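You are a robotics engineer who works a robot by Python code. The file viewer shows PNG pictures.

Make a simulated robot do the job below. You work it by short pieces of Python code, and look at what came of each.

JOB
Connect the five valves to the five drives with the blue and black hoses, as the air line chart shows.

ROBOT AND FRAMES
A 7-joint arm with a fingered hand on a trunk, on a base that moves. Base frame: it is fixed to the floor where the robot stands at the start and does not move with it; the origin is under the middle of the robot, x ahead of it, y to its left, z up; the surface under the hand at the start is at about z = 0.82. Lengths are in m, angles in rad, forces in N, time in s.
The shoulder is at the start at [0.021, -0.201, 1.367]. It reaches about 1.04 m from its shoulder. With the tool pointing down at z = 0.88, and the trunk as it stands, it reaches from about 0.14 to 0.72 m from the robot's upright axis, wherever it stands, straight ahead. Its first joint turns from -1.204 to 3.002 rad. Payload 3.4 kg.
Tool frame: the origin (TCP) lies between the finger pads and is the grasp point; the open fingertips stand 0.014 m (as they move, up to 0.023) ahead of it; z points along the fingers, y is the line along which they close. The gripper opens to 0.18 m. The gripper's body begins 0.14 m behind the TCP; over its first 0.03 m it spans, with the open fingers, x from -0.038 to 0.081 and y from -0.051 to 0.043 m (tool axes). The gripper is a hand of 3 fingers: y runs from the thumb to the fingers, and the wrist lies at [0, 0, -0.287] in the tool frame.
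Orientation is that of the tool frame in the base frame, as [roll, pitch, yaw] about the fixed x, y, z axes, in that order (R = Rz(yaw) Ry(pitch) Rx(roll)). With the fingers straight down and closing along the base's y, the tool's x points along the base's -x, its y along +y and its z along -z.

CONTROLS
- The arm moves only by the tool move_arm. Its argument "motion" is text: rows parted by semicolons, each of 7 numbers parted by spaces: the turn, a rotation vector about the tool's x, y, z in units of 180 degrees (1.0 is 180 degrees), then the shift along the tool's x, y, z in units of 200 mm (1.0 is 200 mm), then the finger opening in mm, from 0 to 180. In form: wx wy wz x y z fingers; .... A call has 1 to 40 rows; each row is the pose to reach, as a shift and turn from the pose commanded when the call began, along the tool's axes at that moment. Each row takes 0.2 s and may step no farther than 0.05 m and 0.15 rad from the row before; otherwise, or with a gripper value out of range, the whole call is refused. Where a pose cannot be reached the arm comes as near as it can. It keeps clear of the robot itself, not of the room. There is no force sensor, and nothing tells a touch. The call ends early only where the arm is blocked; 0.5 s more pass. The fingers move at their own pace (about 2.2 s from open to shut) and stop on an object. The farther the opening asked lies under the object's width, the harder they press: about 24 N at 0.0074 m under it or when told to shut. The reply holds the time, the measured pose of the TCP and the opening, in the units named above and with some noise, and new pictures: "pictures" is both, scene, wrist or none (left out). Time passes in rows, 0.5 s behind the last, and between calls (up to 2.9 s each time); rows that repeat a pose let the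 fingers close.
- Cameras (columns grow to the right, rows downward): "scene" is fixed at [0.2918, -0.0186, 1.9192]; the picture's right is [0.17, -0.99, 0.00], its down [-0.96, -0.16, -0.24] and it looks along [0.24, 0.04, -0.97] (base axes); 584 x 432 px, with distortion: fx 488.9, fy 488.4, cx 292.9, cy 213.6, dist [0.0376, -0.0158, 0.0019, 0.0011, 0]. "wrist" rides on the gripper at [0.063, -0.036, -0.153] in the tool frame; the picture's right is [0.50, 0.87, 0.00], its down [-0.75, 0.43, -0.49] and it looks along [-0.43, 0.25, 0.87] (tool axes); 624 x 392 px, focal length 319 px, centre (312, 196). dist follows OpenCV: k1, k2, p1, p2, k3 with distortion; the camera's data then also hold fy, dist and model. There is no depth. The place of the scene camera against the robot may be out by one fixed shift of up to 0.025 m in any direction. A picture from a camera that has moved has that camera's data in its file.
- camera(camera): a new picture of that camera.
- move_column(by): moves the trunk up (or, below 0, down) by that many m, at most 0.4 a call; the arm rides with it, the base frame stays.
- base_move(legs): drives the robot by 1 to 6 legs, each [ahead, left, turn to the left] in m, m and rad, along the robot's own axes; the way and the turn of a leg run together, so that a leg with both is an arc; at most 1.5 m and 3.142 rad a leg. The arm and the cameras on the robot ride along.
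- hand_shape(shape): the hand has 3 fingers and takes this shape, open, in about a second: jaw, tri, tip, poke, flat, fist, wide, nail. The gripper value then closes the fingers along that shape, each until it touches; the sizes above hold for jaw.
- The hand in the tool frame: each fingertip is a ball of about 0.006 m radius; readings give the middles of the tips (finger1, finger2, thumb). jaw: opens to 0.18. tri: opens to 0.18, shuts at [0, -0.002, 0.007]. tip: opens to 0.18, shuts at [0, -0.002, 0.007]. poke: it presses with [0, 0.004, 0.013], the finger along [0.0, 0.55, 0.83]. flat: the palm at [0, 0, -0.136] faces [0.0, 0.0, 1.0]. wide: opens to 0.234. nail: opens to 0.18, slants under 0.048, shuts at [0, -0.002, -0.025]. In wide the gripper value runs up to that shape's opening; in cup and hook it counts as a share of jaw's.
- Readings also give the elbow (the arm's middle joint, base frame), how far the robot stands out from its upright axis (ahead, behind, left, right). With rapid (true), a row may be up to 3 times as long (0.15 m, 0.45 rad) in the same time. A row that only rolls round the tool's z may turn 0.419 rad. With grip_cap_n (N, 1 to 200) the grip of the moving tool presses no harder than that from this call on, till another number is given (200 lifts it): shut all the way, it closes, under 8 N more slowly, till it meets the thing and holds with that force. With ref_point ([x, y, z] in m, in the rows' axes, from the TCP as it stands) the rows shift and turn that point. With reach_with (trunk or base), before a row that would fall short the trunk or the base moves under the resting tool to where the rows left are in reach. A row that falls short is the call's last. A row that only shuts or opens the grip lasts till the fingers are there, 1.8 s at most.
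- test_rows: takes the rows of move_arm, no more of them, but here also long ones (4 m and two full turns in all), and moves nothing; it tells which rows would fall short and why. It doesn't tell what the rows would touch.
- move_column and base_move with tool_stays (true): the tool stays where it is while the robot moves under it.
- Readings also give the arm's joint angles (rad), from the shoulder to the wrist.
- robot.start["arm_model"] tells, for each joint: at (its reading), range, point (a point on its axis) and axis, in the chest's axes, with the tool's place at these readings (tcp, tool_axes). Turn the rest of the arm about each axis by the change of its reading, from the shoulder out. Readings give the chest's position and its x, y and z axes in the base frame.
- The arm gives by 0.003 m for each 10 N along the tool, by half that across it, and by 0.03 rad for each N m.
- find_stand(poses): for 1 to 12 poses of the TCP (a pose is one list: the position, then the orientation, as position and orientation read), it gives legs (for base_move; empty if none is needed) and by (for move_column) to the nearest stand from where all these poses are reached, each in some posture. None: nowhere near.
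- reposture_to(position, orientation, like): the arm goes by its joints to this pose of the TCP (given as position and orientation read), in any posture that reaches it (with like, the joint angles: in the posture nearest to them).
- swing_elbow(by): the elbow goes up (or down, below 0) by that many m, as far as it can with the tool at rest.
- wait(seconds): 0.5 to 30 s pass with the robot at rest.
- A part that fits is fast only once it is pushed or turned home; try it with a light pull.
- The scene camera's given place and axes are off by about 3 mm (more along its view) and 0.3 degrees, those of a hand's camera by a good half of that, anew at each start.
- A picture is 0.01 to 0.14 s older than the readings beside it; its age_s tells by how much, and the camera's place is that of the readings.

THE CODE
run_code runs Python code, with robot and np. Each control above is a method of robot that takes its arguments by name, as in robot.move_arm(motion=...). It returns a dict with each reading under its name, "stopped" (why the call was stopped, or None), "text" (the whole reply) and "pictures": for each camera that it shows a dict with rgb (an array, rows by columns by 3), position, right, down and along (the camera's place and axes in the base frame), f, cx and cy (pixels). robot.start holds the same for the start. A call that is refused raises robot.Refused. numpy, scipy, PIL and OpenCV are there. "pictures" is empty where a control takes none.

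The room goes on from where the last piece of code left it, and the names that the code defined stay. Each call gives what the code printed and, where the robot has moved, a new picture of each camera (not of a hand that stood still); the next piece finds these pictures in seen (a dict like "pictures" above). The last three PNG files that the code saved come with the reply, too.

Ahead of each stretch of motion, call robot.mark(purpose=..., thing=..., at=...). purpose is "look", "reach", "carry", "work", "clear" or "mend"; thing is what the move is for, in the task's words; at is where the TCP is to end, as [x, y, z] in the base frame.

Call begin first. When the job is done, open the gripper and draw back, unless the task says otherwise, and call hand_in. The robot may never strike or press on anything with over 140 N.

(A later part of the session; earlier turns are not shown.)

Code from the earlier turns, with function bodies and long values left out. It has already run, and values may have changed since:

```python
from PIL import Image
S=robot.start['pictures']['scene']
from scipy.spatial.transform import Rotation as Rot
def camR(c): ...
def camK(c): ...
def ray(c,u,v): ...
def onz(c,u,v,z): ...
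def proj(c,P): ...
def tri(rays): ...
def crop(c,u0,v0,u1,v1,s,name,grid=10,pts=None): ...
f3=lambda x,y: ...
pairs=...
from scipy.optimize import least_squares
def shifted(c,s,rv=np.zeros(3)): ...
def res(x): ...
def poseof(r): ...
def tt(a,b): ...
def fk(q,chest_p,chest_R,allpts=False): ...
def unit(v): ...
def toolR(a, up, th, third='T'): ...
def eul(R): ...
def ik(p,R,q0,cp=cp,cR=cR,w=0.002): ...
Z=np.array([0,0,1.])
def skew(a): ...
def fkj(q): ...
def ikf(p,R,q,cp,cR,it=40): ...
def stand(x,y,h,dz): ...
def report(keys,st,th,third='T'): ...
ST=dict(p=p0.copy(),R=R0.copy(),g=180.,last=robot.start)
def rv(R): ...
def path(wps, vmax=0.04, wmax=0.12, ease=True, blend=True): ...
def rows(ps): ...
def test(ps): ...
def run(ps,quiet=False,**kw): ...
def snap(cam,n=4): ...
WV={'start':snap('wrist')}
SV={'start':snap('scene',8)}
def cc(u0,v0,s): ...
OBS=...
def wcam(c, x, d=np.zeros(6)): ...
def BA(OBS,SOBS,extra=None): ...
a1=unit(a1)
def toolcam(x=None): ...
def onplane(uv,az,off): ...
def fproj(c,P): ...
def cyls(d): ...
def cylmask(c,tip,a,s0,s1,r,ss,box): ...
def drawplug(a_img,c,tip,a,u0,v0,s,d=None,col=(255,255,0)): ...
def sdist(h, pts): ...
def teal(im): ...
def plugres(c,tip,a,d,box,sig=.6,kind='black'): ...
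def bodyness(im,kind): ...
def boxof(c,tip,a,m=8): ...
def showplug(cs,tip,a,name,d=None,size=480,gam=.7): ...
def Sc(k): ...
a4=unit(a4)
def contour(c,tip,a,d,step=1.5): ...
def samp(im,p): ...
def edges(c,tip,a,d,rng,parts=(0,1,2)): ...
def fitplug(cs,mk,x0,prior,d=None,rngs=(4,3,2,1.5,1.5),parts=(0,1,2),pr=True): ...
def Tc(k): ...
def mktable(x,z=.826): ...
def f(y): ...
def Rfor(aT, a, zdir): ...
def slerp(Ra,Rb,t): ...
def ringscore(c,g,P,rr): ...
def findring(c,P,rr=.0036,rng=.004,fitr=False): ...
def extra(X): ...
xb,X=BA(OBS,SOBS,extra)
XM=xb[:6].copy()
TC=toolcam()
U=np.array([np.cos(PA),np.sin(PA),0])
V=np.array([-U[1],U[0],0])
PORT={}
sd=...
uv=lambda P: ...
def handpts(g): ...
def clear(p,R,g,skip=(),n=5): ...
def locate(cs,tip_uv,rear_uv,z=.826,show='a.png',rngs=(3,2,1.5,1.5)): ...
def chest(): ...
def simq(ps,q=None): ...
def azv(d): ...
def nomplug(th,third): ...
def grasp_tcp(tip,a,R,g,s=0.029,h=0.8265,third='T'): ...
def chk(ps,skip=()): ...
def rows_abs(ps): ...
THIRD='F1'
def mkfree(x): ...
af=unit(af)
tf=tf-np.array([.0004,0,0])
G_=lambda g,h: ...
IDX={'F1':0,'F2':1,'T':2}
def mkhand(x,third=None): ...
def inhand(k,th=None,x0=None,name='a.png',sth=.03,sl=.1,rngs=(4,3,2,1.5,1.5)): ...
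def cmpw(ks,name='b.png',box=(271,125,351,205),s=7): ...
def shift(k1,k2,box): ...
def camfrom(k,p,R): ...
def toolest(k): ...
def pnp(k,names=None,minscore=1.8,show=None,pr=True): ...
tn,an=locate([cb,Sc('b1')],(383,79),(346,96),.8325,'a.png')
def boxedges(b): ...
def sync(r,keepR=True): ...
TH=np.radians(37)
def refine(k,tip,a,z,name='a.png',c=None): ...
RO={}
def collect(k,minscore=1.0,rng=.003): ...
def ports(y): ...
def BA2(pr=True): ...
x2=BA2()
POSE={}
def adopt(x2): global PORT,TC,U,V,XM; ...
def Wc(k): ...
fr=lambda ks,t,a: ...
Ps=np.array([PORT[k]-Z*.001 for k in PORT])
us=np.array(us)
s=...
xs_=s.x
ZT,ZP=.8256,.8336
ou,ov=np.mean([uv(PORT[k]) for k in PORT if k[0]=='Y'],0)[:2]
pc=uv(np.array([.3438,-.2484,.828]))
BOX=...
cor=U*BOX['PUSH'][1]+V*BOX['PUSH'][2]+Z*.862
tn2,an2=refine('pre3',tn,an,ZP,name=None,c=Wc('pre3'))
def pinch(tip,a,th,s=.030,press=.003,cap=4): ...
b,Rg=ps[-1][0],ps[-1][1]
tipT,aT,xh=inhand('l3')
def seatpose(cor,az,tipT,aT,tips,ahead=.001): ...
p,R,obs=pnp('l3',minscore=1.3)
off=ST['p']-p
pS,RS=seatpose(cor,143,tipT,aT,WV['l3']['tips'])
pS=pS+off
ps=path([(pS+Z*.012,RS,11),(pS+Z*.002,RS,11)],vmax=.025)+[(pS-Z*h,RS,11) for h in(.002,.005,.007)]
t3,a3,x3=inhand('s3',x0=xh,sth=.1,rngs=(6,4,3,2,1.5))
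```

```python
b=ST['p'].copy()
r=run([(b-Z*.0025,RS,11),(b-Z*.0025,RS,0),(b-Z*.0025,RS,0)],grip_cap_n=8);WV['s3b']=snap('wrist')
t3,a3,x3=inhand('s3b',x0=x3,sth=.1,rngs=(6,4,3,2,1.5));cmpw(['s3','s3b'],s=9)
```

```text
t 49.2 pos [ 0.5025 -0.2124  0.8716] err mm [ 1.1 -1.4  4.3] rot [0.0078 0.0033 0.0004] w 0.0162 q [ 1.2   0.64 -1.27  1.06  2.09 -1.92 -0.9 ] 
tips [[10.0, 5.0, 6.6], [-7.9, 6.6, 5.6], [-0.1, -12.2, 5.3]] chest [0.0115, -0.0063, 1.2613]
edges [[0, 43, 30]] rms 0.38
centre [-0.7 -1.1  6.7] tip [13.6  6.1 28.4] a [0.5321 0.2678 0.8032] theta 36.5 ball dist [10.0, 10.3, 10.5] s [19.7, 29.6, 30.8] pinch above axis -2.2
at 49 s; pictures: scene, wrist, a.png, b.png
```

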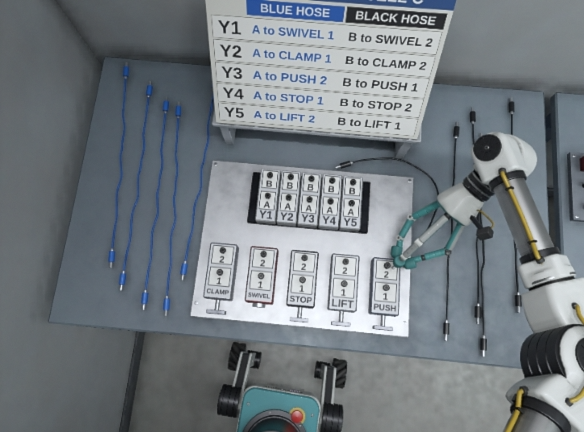

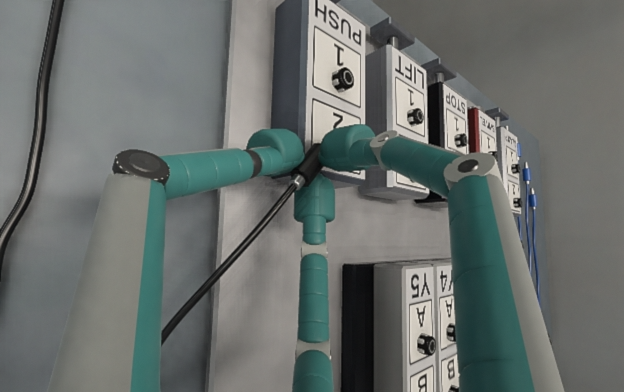

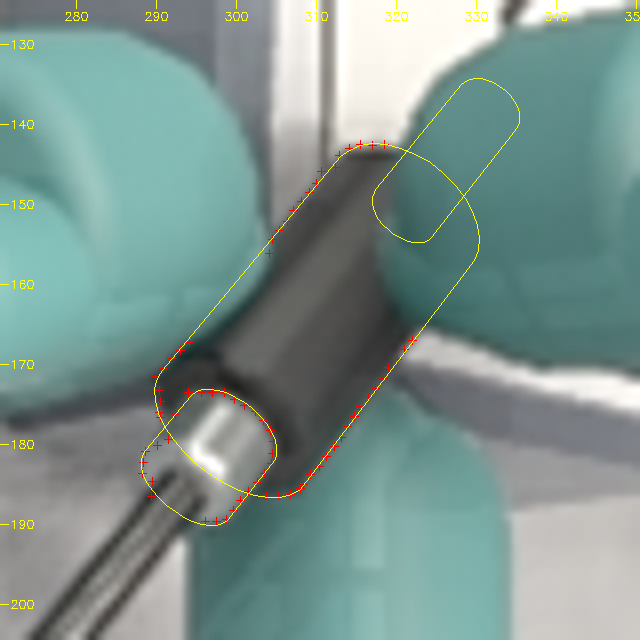

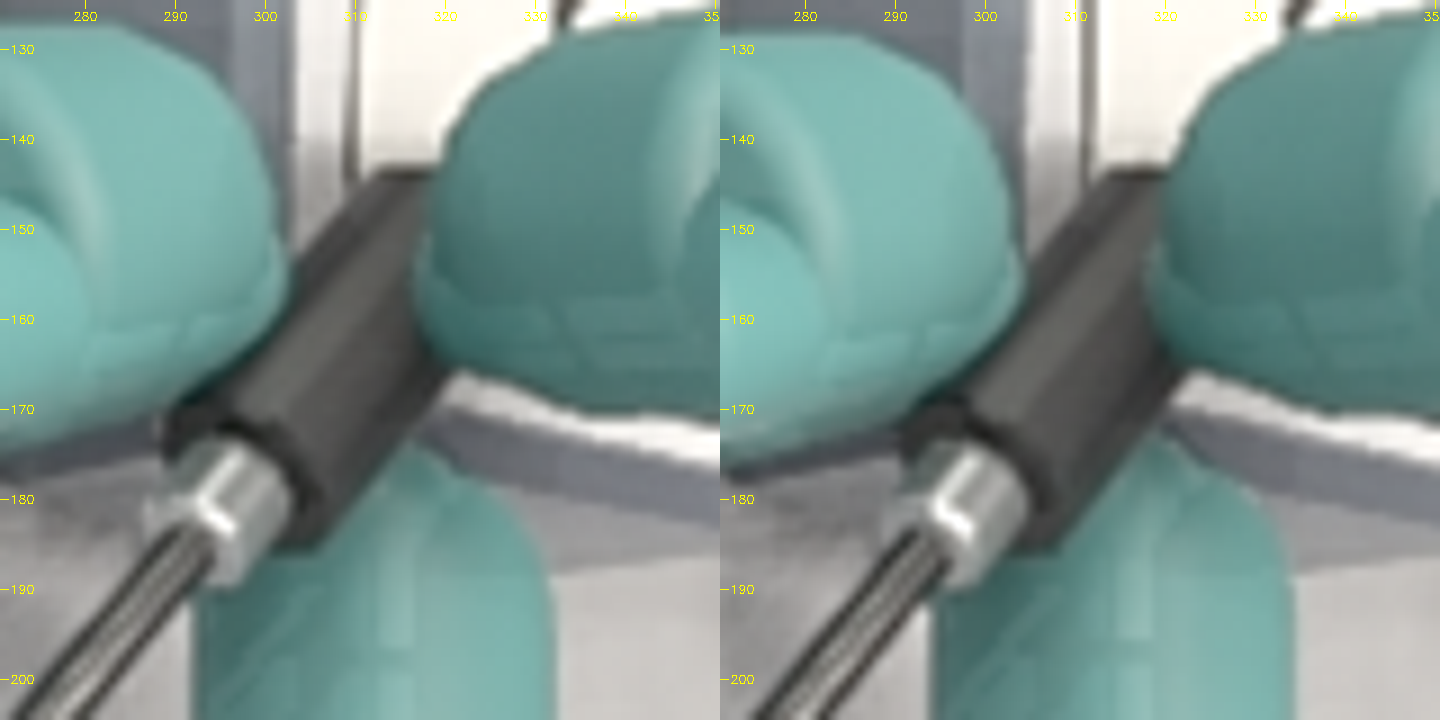

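```python
b=pS-Z*.0065
r=run([(b,RS,19),(b,RS,19)]);WV['s3c']=snap('wrist')
cmpw(['s3b','s3c'],s=9)
t3,a3,x3=inhand('s3c',x0=x3,sth=.1,rngs=(6,4,3,2,1.5))
```

```text
t 49.9 pos [ 0.5018 -0.2109  0.8698] err mm [ 0.4  0.1 -0.5] rot [0.0044 0.0011 0.    ] w 0.0193 q [ 1.2   0.65 -1.27  1.08  2.09 -1.91 -0.89] 
tips [[12.9, 7.3, 6.2], [-8.0, 7.0, 6.0], [-0.6, -12.4, 6.0]] chest [0.0126, -0.0056, 1.2604]
edges [[0, 55, 33]] rms 0.31
centre [ 1.4 -0.3  5.7] tip [15.8  6.6 27.4] a [0.5329 0.2565 0.8064] theta 36.2 ball dist [10.9, 11.6, 11.6] s [18.5, 29.8, 30.9] pinch above axis -5.0
at 50 s; pictures: scene, wrist, b.png, a.png
```

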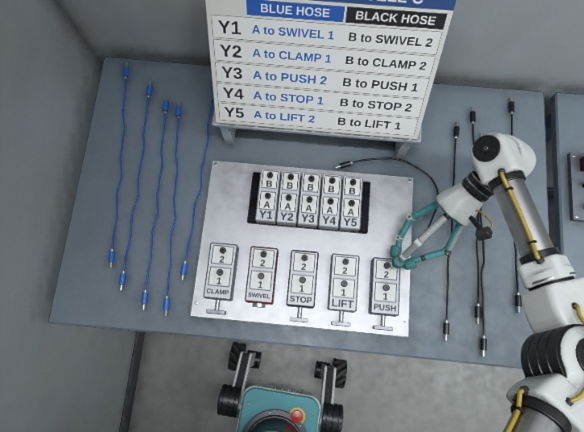

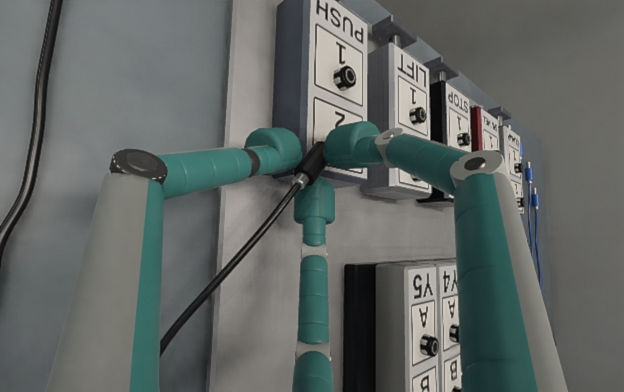

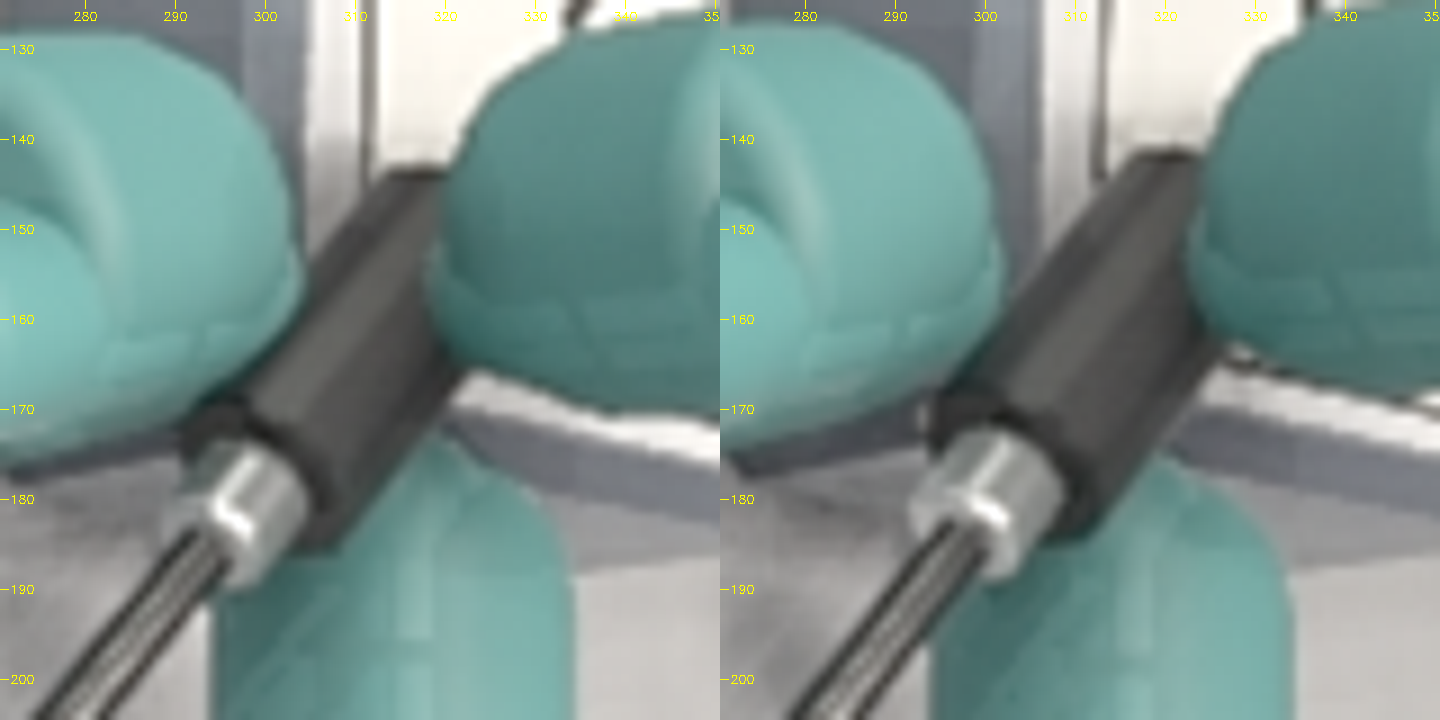

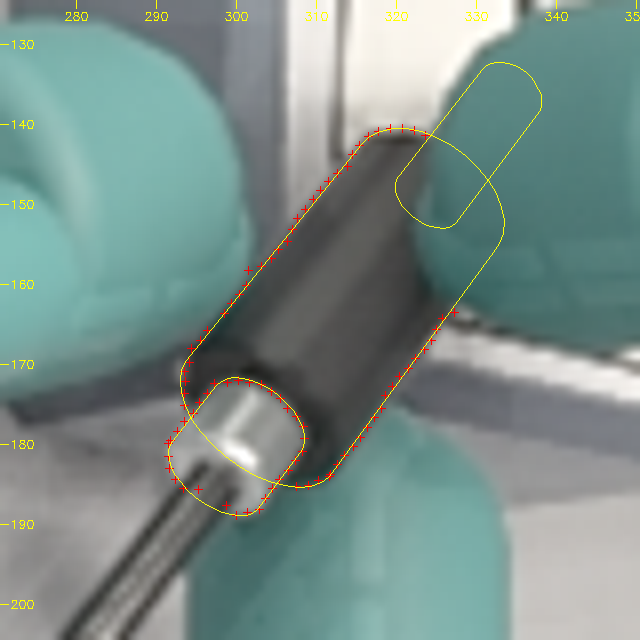

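```python
robot.mark(purpose='carry',thing='plug of the first black hose to port B of Y5',at=[.641,-.086,.925])
r=run([(b,RS,0),(b+Z*.003,RS,0),(b+Z*.012,RS,0),(b+Z*.028,RS,0),(b+Z*.04,RS,0)],grip_cap_n=12);WV['s3d']=snap('wrist')
cmpw(['s3c','s3d'],s=9)
tipT,aT,xh=inhand('s3d',x0=x3,sth=.15,rngs=(6,4,3,2,1.5))
```

```text
t 51.4 pos [ 0.5003 -0.2103  0.9104] err mm [-1.1  0.7  0.1] rot [ 0.001  -0.0011 -0.0004] w 0.0113 q [ 1.24  0.69 -1.26  1.16  2.13 -1.93 -0.82] 
tips [[12.9, 7.2, 5.9], [-7.3, 3.7, 6.5], [-0.2, -8.5, 5.6]] chest [0.0128, -0.0062, 1.262]
edges [[6, 38, 30]] rms 0.57
centre [3.1 1.9 5.4] tip [ 9.7  4.4 31.4] a [0.2464 0.0912 0.9649] theta 15.0 ball dist [10.7, 10.5, 10.8] s [23.6, 28.3, 28.5] pinch above axis -7.9
at 51 s; pictures: scene, wrist, b.png, a.png
```

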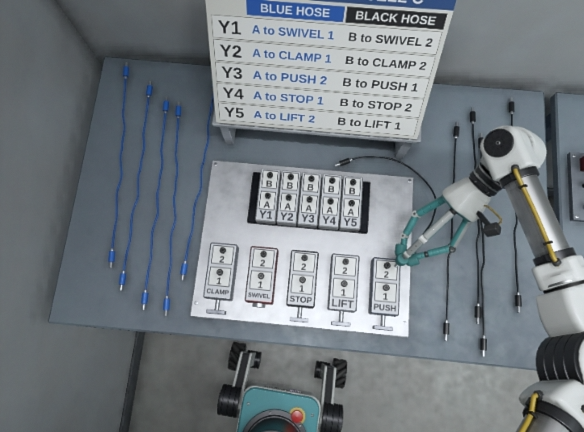

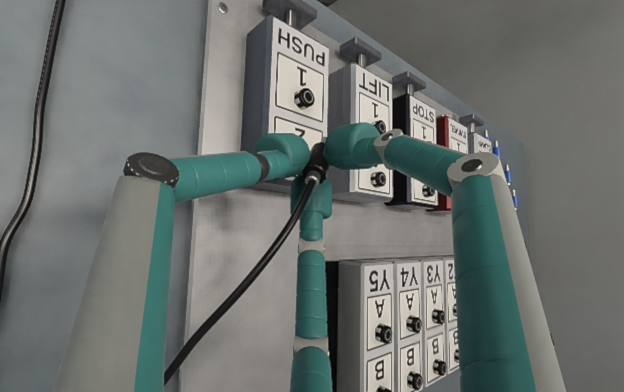

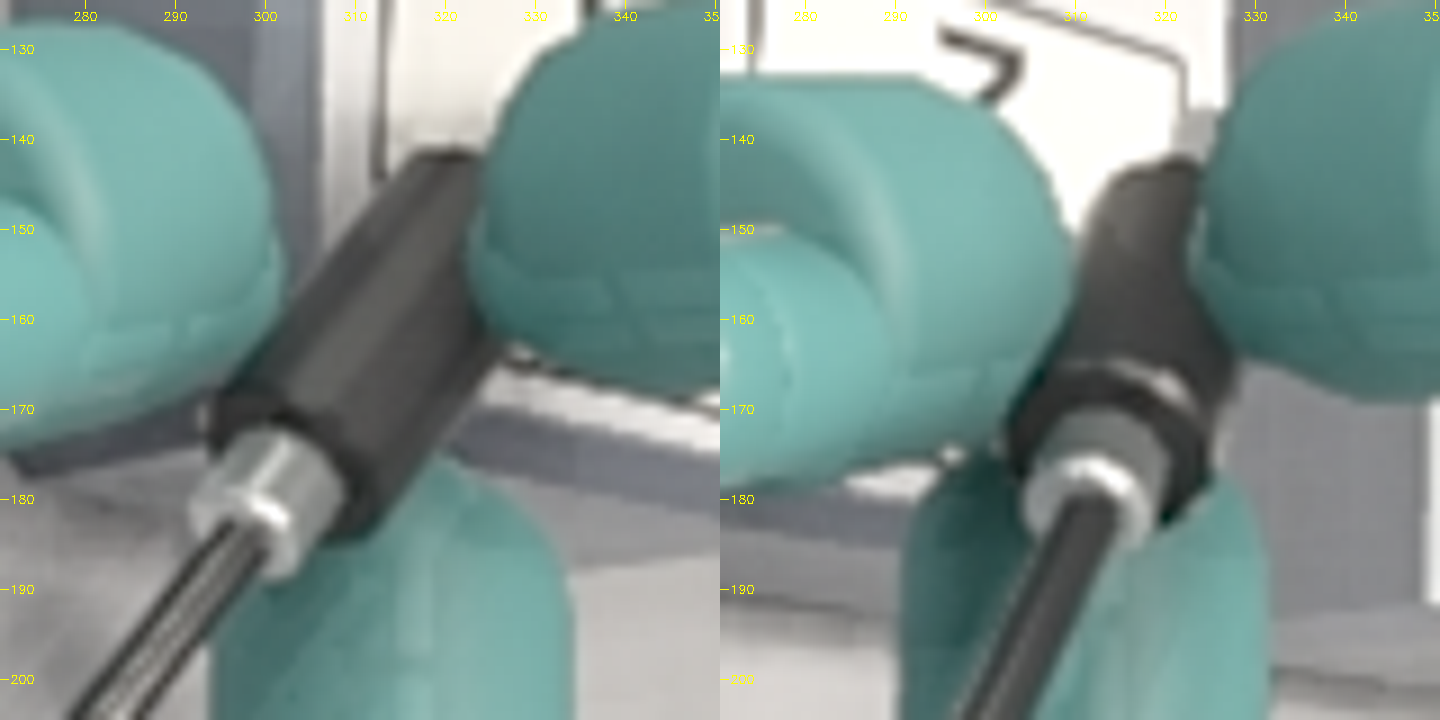

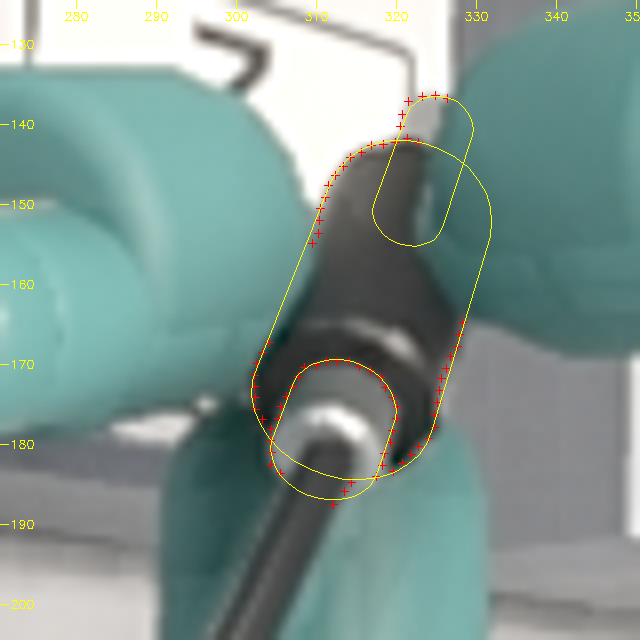

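```python
tipT,aT,xh=inhand('s3d',x0=xh,th=xh[4],sth=.3,rngs=(2,2,1.5,1.5),name=None)
Ri=Rfor(aT,-Z,azv(323))
print(np.degrees(np.linalg.norm(rv(ST['R'].T@Ri))))
pd=np.array([.305,-.455,.965]);Rd=slerp(ST['R'],Ri,.55)
ps=path([(ST['p']*.6+pd*.4+Z*.02,slerp(ST['R'],Ri,.3),0),(pd,Rd,0)],vmax=.035,wmax=.14)
hov=PORT['LIFT1']+Z*.02-Ri@tipT
t_=test(ps+[(hov*.6+pd*.4+Z*.05,slerp(Rd,Ri,.6),0),(hov,Ri,0),(hov-Z*.035,Ri,0)]);print(len(ps),chk(ps),t_)
if t_.startswith('every'):
    r=run(ps);WV['d3']=snap('wrist');SV['d3']=snap('scene')
    tipT,aT,xh=inhand('d3',x0=xh,th=xh[4],sth=.3);cmpw(['s3d','d3'],s=9)
```

```text
edges [[6, 40, 30]] rms 0.37
centre [3.1 1.9 5.2] tip [ 9.8  4.2 31.2] a [0.2493 0.087  0.9645] theta 15.1 ball dist [10.6, 10.6, 10.8] s [23.4, 28.1, 28.3] pinch above axis -8.0
68.51867398768987
11 (41.2, 'PUSH', 'F2.0.0', 0) would fall short: row 12, 13, 14 (row 12: joint 4 at its end (1 is at the shoulder); short by 0.069 m and 0.105 rad; another posture of the arm reaches the last pose; with reach_with the robot looks for a place from which the rows are in reach)
fingertips at the last pose, as now bent (base frame): [[0.421, -0.09, 0.878], [0.438, -0.098, 0.882], [0.427, -0.108, 0.882]]
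at 51 s; pictures: scene, wrist
```

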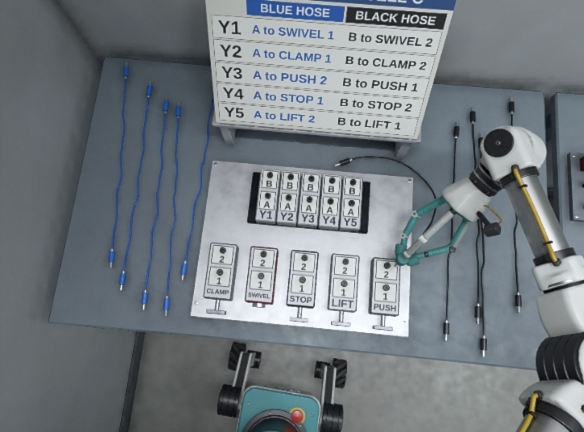

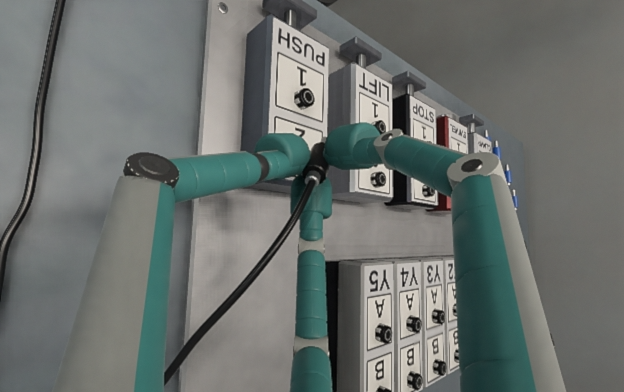

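```python
for q4 in(2.513,2.4,2.2,.035,.3):
    P=fkj(np.array([1.5,1,-1.3,q4,1.6,-1.7,0]))[3];print(q4,np.linalg.norm(P[5]-P[1]).round(3),end='; ')
Ri=Rfor(aT,-Z,azv(345));hov=PORT['Y5B']+Z*.02-Ri@tipT
Rd=slerp(ST['R'],Ri,.3)
ps=path([(ST['p']*.6+pd*.4+Z*.02,slerp(ST['R'],Ri,.15),0),(pd,Rd,0)],vmax=.035,wmax=.14)
t_=test(ps+[(hov*.6+pd*.4+Z*.08,slerp(Rd,Ri,.5),0),(hov,Ri,0),(hov-Z*.035,Ri,0)]);print(len(ps),chk(ps),t_,clear(hov,Ri,10),clear(hov-Z*.033,Ri,10))
if t_.startswith('every'):
    r=run(ps);WV['d3']=snap('wrist');SV['d3']=snap('scene')
    tipT,aT,xh=inhand('d3',x0=xh,th=xh[4],sth=.3);cmpw(['s3d','d3'],s=9)
```

```text
2.513 0.356; 2.4 0.393; 2.2 0.456; 0.035 0.745; 0.3 0.754; 11 (41.3, 'PUSH', 'F2.0.0', 0) every row is in reach
fingertips at the last pose, as now bent (base frame): [[0.641, -0.081, 0.886], [0.66, -0.083, 0.89], [0.654, -0.095, 0.891]] [(26.4, 'chart', 'F2.1.0'), (37.3, 'fY5B', 'F1.0.0'), (45.7, 'valves', 'F1.0.0'), (49.7, 'fY5A', 'F1.0.2'), (50.6, 'fY4B', 'F1.0.0')] [(4.3, 'fY5B', 'F1.0.0'), (12.7, 'valves', 'F1.0.0'), (22.3, 'fY5A', 'F1.0.7'), (24.5, 'chart', 'F2.1.7'), (29.2, 'fY4A', 'F1.1.0')]
t 54.1 pos [ 0.3041 -0.4545  0.9657] err mm [-0.9  0.5  0.7] rot [ 0.002  -0.0036  0.0035] w 0.0113 q [ 1.18  1.56 -1.2   1.94  2.04 -1.82 -1.05] 
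tips [[12.9, 7.2, 5.9], [-7.3, 3.7, 6.5], [-0.3, -6.6, 5.6]] chest [0.0102, -0.0096, 1.2598]
edges [[5, 36, 31]] rms 0.3
centre [2.4 2.5 7.2] tip [ 9.7  4.  33.2] a [0.2692 0.0566 0.9614] theta 15.2 ball dist [11.4, 9.3, 9.2] s [25.2, 30.2, 29.8] pinch above axis -6.7
at 54 s; pictures: scene, wrist, a.png, b.png
```

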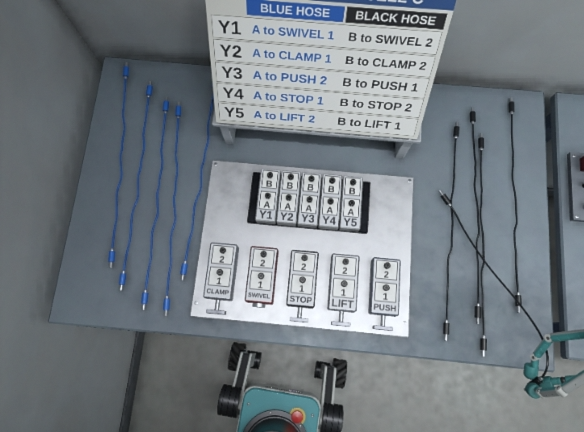

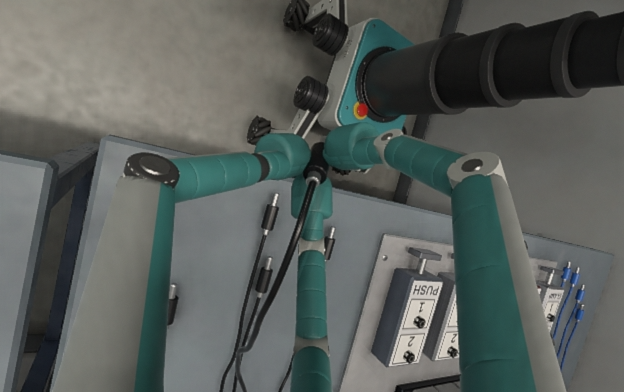

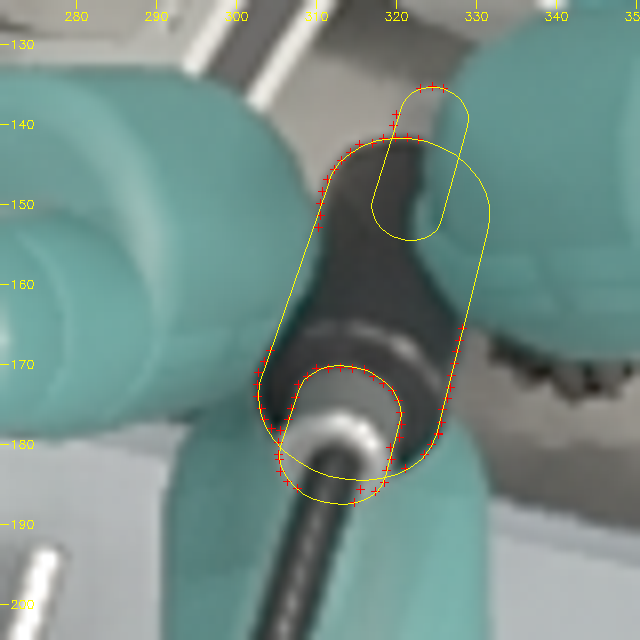

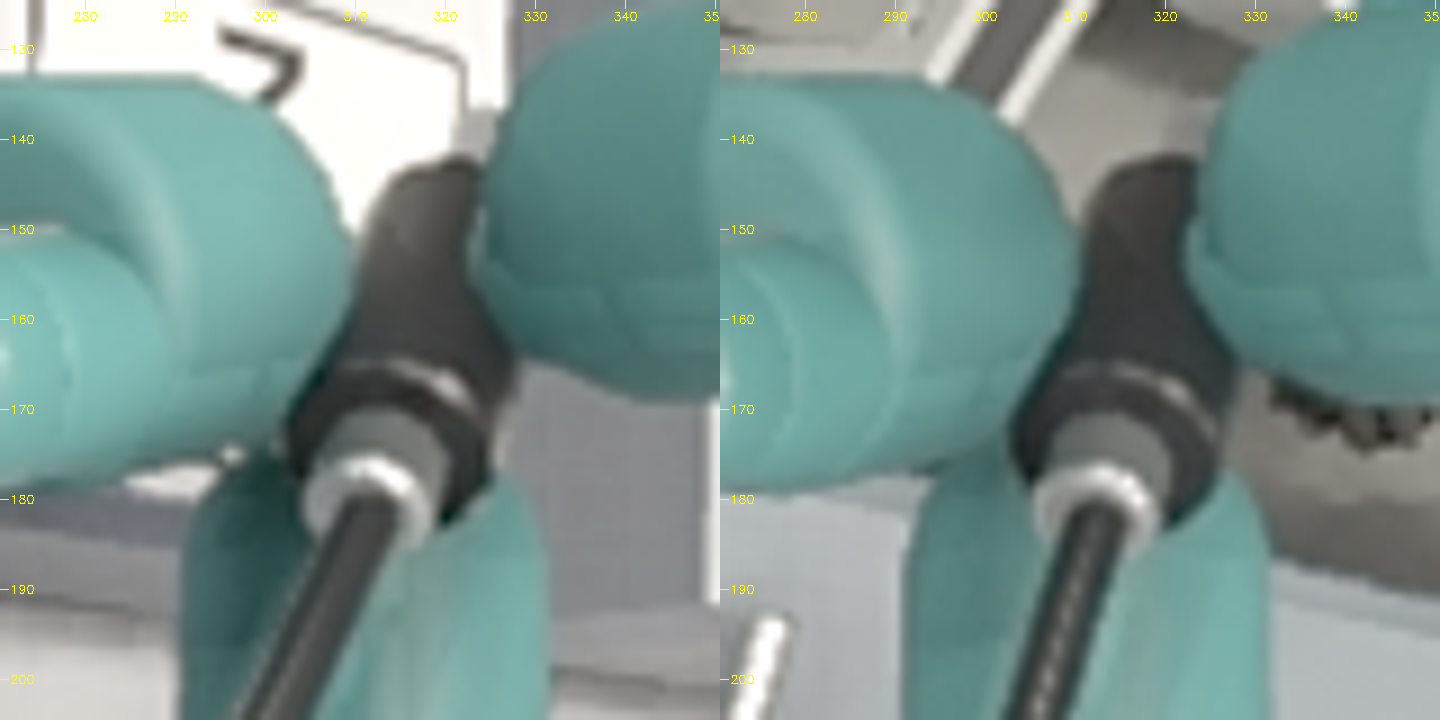

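```python
tipT=np.array([.00975,.0041,.0322]);aT=unit([.26,.07,.963])
Ri=Rfor(aT,-Z,azv(345));hov=PORT['Y5B']+Z*.018-Ri@tipT
ps=path([(hov*.45+ST['p']*.55+Z*.05,slerp(ST['R'],Ri,.35),0),(hov*.9+ST['p']*.1+Z*.04,slerp(ST['R'],Ri,.9),0),(hov,Ri,0)],vmax=.04,wmax=.14)
t_=test(ps);print(len(ps),chk(ps),t_)
def aim(k,port,x0):
    t,a,x=inhand(k,x0=x0,th=x0[4],sth=.3,rngs=(3,2,1.5,1.5));p,R,obs=pnp(k,minscore=1.3)
    print('tip-port mm',np.round((p+R@t-PORT[port])*1e3,1),'axis',R@a);return t,a,x,p,R
if t_.startswith('every'):
    r=run(ps);WV['h3']=snap('wrist');SV['h3']=snap('scene')
    t,a,xh,p,R=aim('h3','Y5B',xh);print(np.round((p+R@tipT-PORT['Y5B'])*1e3,1))
    im=crop(WV['h3'],280,90,380,200,8,None);drawplug(im,TC,t,a,280,90,8);drawplug(im,TC,R.T@(PORT['Y5B']-p),-R.T@Z,280,90,8,col=(255,0,0));Image.fromarray(im).save('b.png')
```

```text
15 (28.7, 'chart', 'F2.1.0', 14) every row is in reach
fingertips at the last pose, as now bent (base frame): [[0.641, -0.081, 0.92], [0.659, -0.084, 0.925], [0.652, -0.095, 0.925]]
t 57.5 pos [ 0.6497 -0.0864  0.9289] err mm [-1.5  1.1 -1.4] rot [-0.001   0.001  -0.0005] w 0.0116 q [ 1.35  0.53 -1.44  1.79  1.09 -1.6  -0.34] 
tips [[12.9, 7.2, 5.9], [-5.9, 4.2, 6.1], [-0.3, -6.6, 5.6]] chest [0.0115, -0.0047, 1.2636]
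edges [[5, 42, 32]] rms 0.45
centre [3.3 2.2 6. ] tip [ 8.5  4.  32.4] a [0.1936 0.066  0.9789] theta 11.6 ball dist [10.6, 9.3, 9.4] s [24.9, 28.5, 28.6] pinch above axis -7.1
{'Y1A': (3.8, [0.1, 0.9]), 'Y1B': (2.6, [0.0, 0.7]), 'Y2A': (4.5, [0.0, 0.9]), 'Y3A': (5.5, [0.1, 0.8]), 'Y4A': (5.7, [-0.0, 0.7]), 'Y5A': (5.8, [0.0, 0.6]), 'Y5B': (3.0, [0.0, 0.5])} 
corr [ 0.1 -0.5 -0.3 -0.2 -0.3  0.4] res px [ 0.1 -0.1 -0.   0.2 -0.1 -0.1 -0.  -0.1 -0.1  0.   0.  -0.   0.   0.1] vs cmd [-1.2  0.4 -0.6] [-0.3 -0.5 -0. ]
tip-port mm [ 0.   0.3 17.6] axis [ 0.0688 -0.0046 -0.9976]
[-1.2  0.4 17.4]
at 58 s; pictures: scene, wrist, a.png, b.png
```

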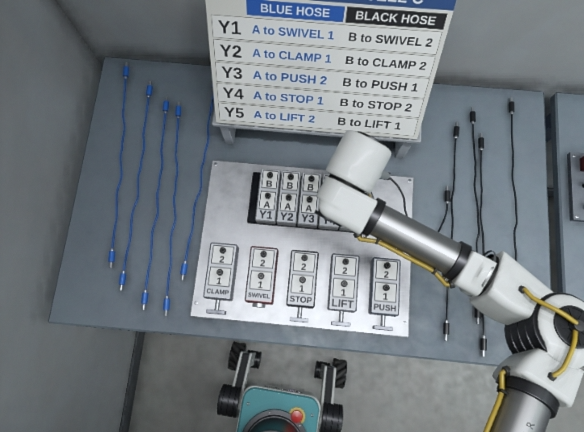

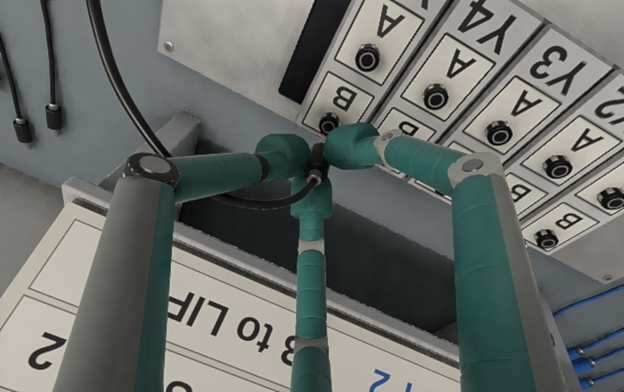

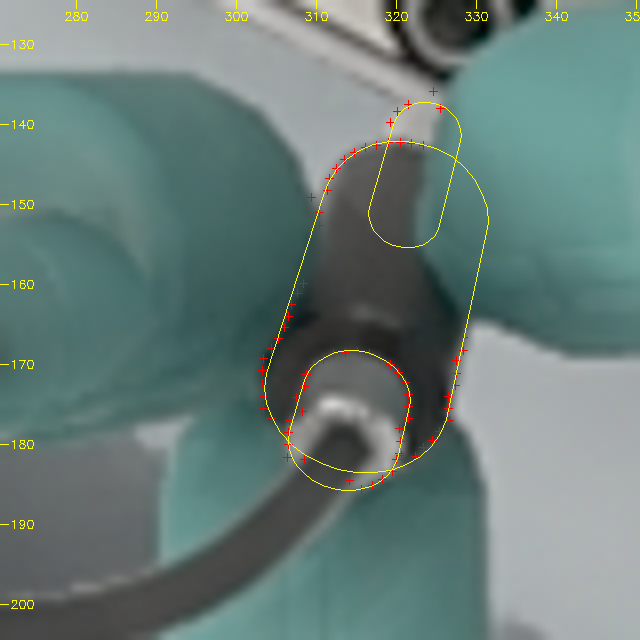

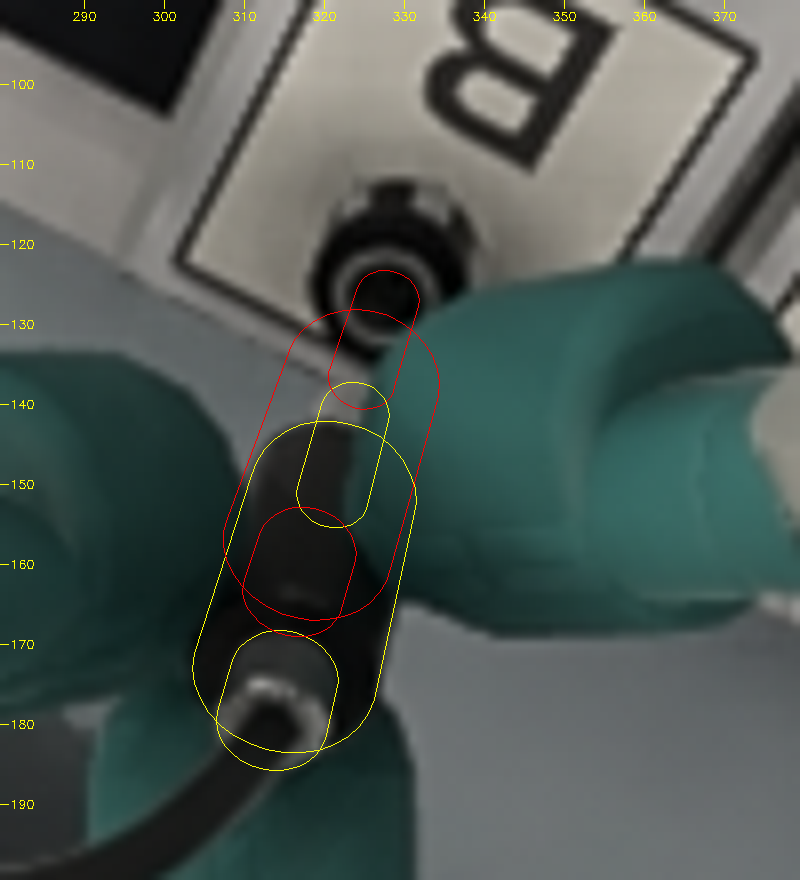

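```python
def align(p,R,t,a,port,frac=1.):
    # commanded pose that puts the pin's tip at the port's mouth, upright
    w=np.cross(R@a,-Z);dR=Rot.from_rotvec(w*frac).as_matrix();Rn=dR@R;pn=PORT[port]-Rn@t
    return ST['p']+(pn-p),dR@ST['R']
b,Rr=align(p,R,t,a,'Y5B',.8)
robot.mark(purpose='work',thing='black hose plug into port B of Y5',at=[float(v) for v in b-Z*.013])
r=run([(b+Z*h,Rr,0) for h in (.010,.004,.0005,-.0025,-.005)])
WV['i3']=snap('wrist');t4_,a4_,x4,p4,R4=aim('i3','Y5B',xh);cmpw(['h3','i3'],s=9)
```

```text
t 59.8 pos [ 0.6523 -0.087   0.9081] err mm [-0.7  1.   0.4] rot [-0.0043 -0.004   0.0009] w 0.0116 q [ 1.33  0.5  -1.44  1.71  1.11 -1.59 -0.38] 
tips [[12.9, 7.2, 5.9], [-5.9, 4.2, 6.1], [-0.3, -6.6, 5.6]] chest [0.0113, -0.0046, 1.2636]
edges [[5, 41, 31]] rms 0.52
centre [3.3 2.2 5.7] tip [ 9.7  4.1 31.9] a [0.2362 0.0677 0.9694] theta 13.8 ball dist [10.4, 9.3, 9.4] s [24.2, 28.7, 28.6] pinch above axis -7.1
{'Y1B': (3.1, [-0.3, 0.0]), 'Y2A': (4.8, [-0.2, 0.2]), 'Y3A': (5.6, [-0.2, 0.2]), 'Y3B': (2.1, [-0.2, 0.2]), 'Y4A': (5.8, [-0.2, 0.3]), 'Y4B': (3.7, [-0.2, 0.3]), 'Y5A': (6.0, [-0.1, 0.4])} 
corr [ 0.1 -0.4  0.1  0.4 -0.1 -0.3] res px [ 0.1  0.1 -0.1  0.1 -0.1  0.   0.  -0.  -0.  -0.   0.  -0.   0.  -0.1] vs cmd [-0.1  0.5  0.5] [-3.1 -4.3  0.4]
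tip-port mm [-0.1  0.1 -3.7] axis [-0.0261 -0.0019 -0.9997]
at 60 s; pictures: scene, wrist, a.png, b.png
```

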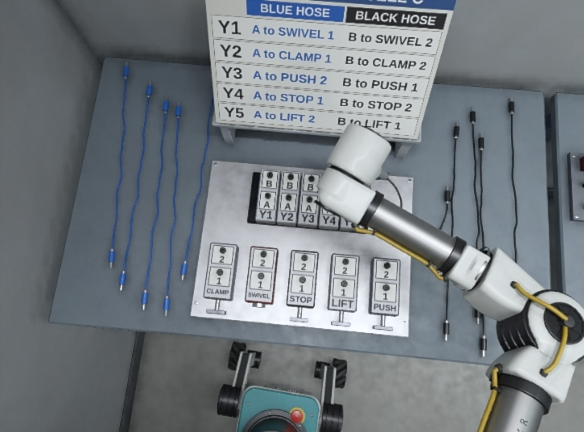

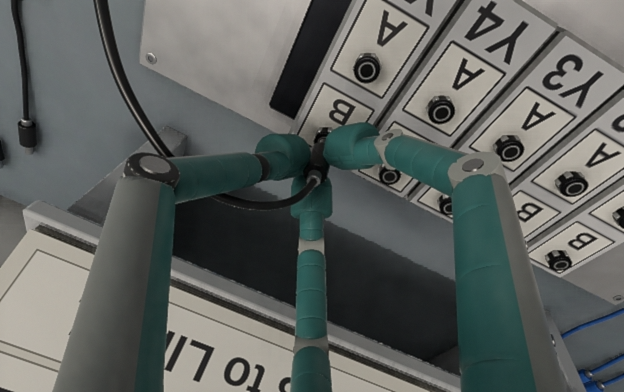

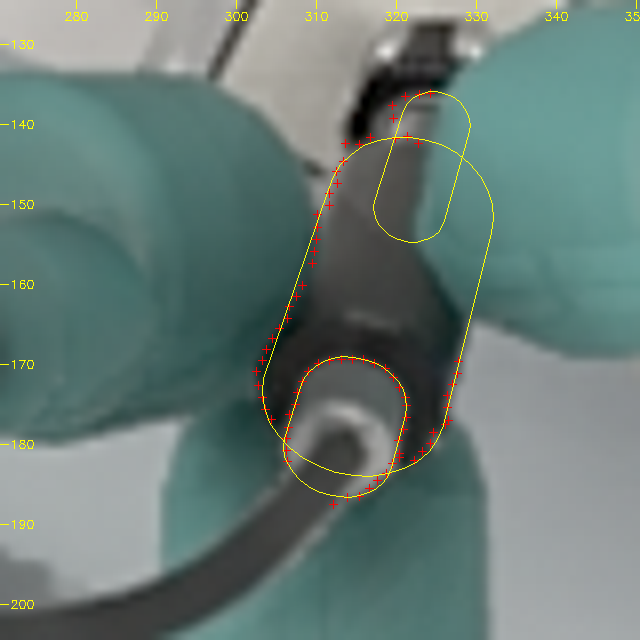

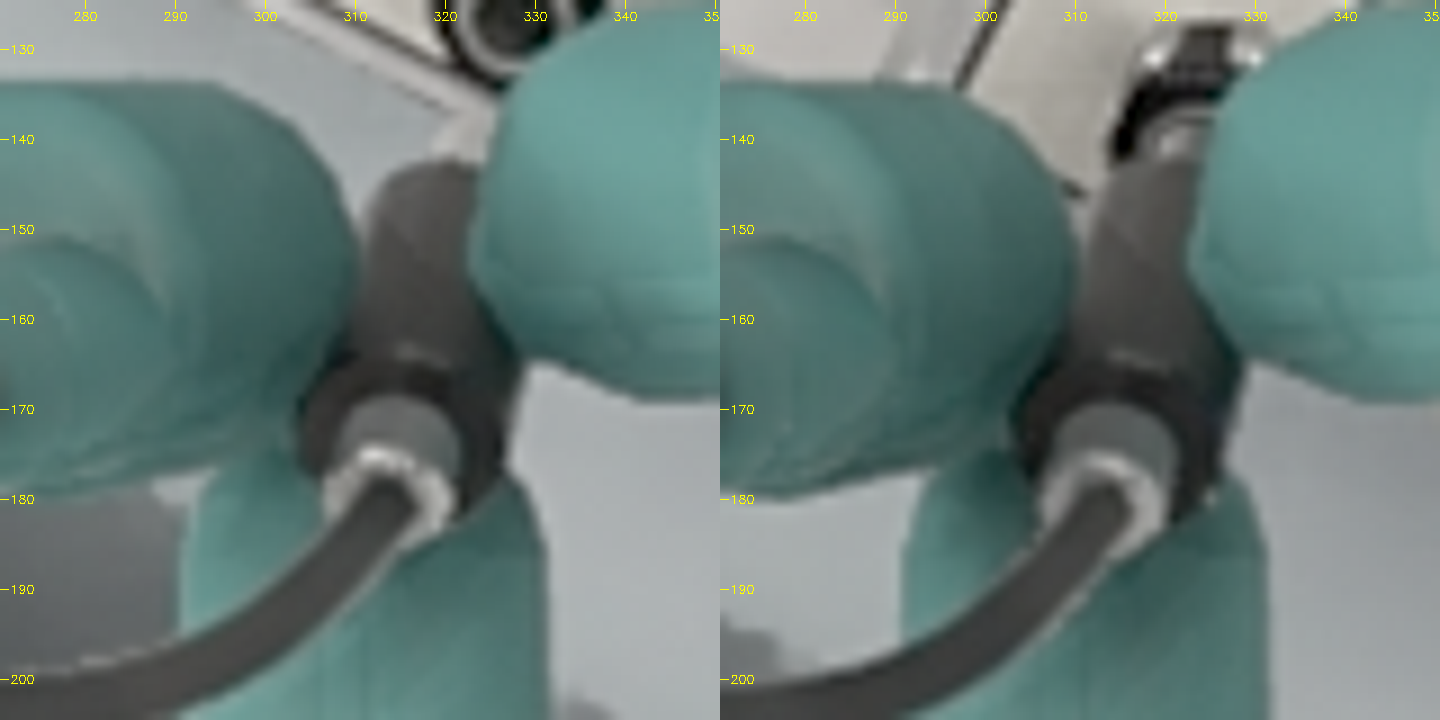

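```python
r=run([(b+Z*h,Rr,0) for h in (-.008,-.011)])
WV['i3b']=snap('wrist');t4_,a4_,x4,p4,R4=aim('i3b','Y5B',x4);cmpw(['i3','i3b'],s=9)
```

```text
t 60.7 pos [ 0.6529 -0.0864  0.9045] err mm [-0.1  1.6  2.8] rot [-0.0043 -0.005   0.0009] w 0.0112 q [ 1.32  0.5  -1.45  1.71  1.1  -1.58 -0.38] 
tips [[12.9, 7.2, 5.9], [-6.5, 3.1, 6.1], [-0.3, -6.6, 5.6]] chest [0.0125, -0.0031, 1.2624]
edges [[0, 34, 32]] rms 0.49
centre [3.7 2.5 6.6] tip [12.   3.8 32.3] a [0.307  0.0488 0.9504] theta 17.0 ball dist [10.0, 9.6, 9.6] s [24.7, 30.6, 29.7] pinch above axis -7.7
{'Y1B': (3.1, [0.1, -0.2]), 'Y2A': (5.1, [0.1, -0.2]), 'Y3A': (5.5, [0.2, -0.1]), 'Y4A': (5.9, [0.2, -0.2]), 'Y4B': (4.3, [0.2, -0.2]), 'Y5A': (6.0, [0.3, -0.1])} 
corr [-0.2  0.1  0.   0.2 -0.  -0.4] res px [-0.   0.1 -0.   0.   0.  -0.1 -0.   0.   0.1  0.   0.  -0.1] vs cmd [-0.3  1.1  2.1] [-3.4 -5.7 -0.2]
tip-port mm [-2.3  0.3 -9. ] axis [-0.0981 -0.0205 -0.995 ]
at 61 s; pictures: scene, wrist, a.png, b.png
```

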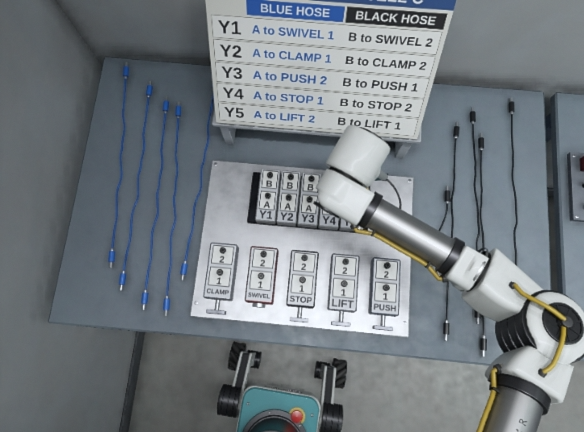

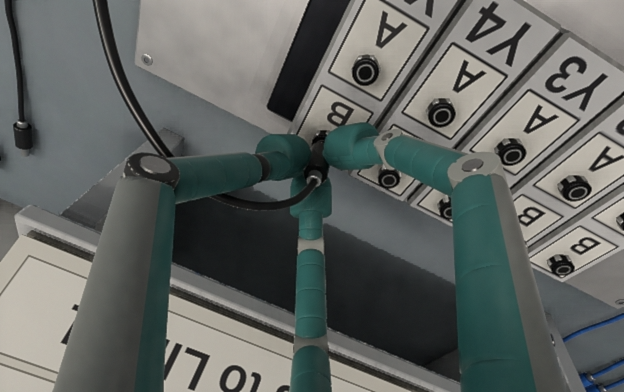

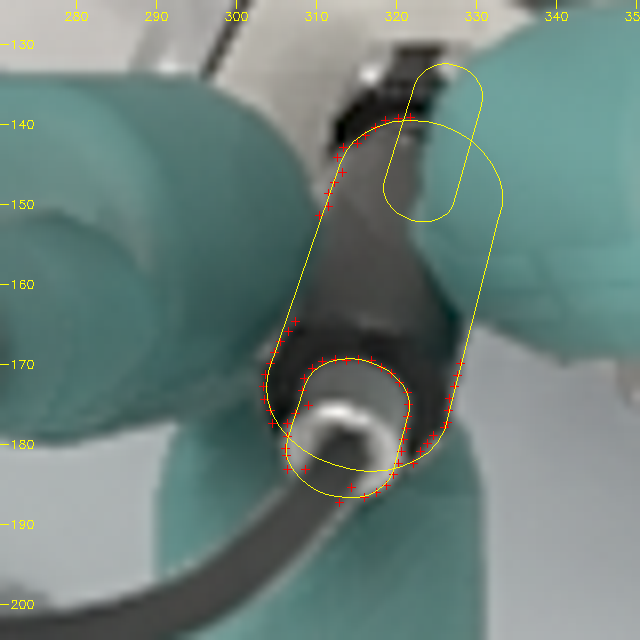

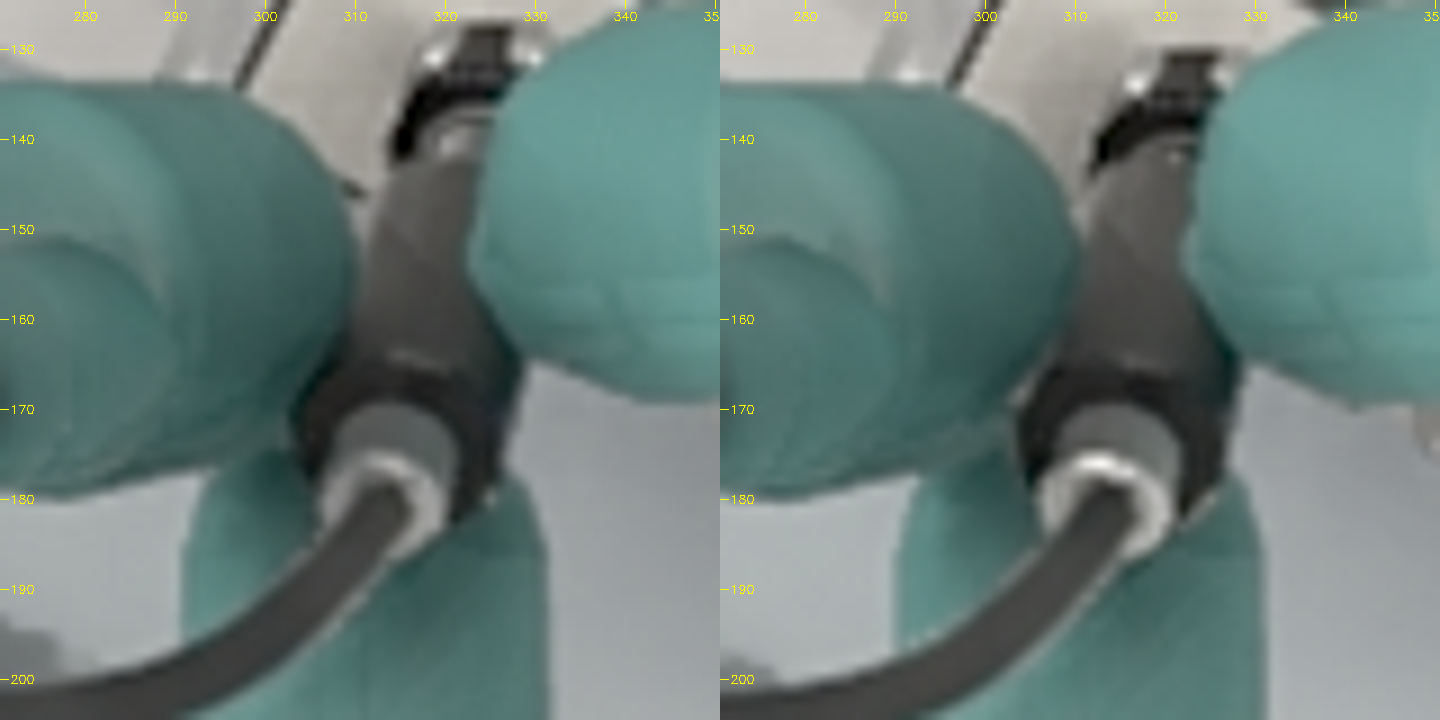

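```python
def depth(k,port,t=None):
    p,R,obs=pnp(k,minscore=1.5,pr=False);t=tip_in if t is None else t
    print(k,'tip-port',np.round((p+R@t-PORT[port])*1e3,1),'give',np.round((p-WV[k]['cmd'][0])*1e3,1),'rings',len(obs));return p,R
tip_in=np.array([.0097,.0041,.0319])
for k in('i3','i3b'): depth(k,'Y5B')
r=run([(b+Z*h,Rr,0) for h in (-.0135,-.0155)]);WV['i3c']=snap('wrist');depth('i3c','Y5B')
r=run([(b+Z*h,Rr,0) for h in (-.0185,)]);WV['i3d']=snap('wrist');depth('i3d','Y5B')
cmpw(['i3b','i3c','i3d'],s=7)
```

```text
i3 tip-port [-0.   0.1 -3.7] give [-0.1  0.5  0.5] rings 7
i3b tip-port [-0.1  0.7 -8.1] give [-0.3  1.1  2.1] rings 6
t 61.4 pos [ 0.6534 -0.0869  0.9024] err mm [0.4 1.1 5.2] rot [-0.0023 -0.007   0.0003] w 0.0118 q [ 1.32  0.5  -1.45  1.71  1.1  -1.58 -0.38] 
tips [[12.9, 7.2, 5.9], [-6.5, 3.1, 6.1], [0.3, -7.2, 5.4]] chest [0.0117, -0.0031, 1.2622]
i3c tip-port [  0.1   0.6 -10.1] give [-0.1  0.9  4.6] rings 6
!! clock: 62.0
position: [0.652, -0.0861, 0.901]
orientation: [-3.071, 0.216, -3.131]
width: 0.0117
shape: jaw
fingertips: [[0.0129, 0.0072, 0.0059], [-0.0065, 0.0031, 0.0061], [0.0003, -0.0072, 0.0054]]
joint angles: [1.319, 0.499, -1.449, 1.707, 1.098, -1.574, -0.386]
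elbow: [0.3708, -0.3562, 1.1689]
joints allow a turn about the tool's z of: [3.84, -2.618]
trunk travel left (down, up): [-0.369, 0.174]
robot x, y, heading: [0.0003, -0.0004, -0.001]
stands out: [0.697, 0.256, 0.238, 0.432]
chest position: [0.0099, -0.0038, 1.2607]
chest axes: [[0.9996, 0.0001, -0.0286], [0.0, 1.0, 0.003], [0.0286, -0.003, 0.9996]]
i3d tip-port [  0.3   0.5 -11. ] give [0.1 0.9 6.7] rings 6
at 62 s; pictures: scene, wrist, b.png
```

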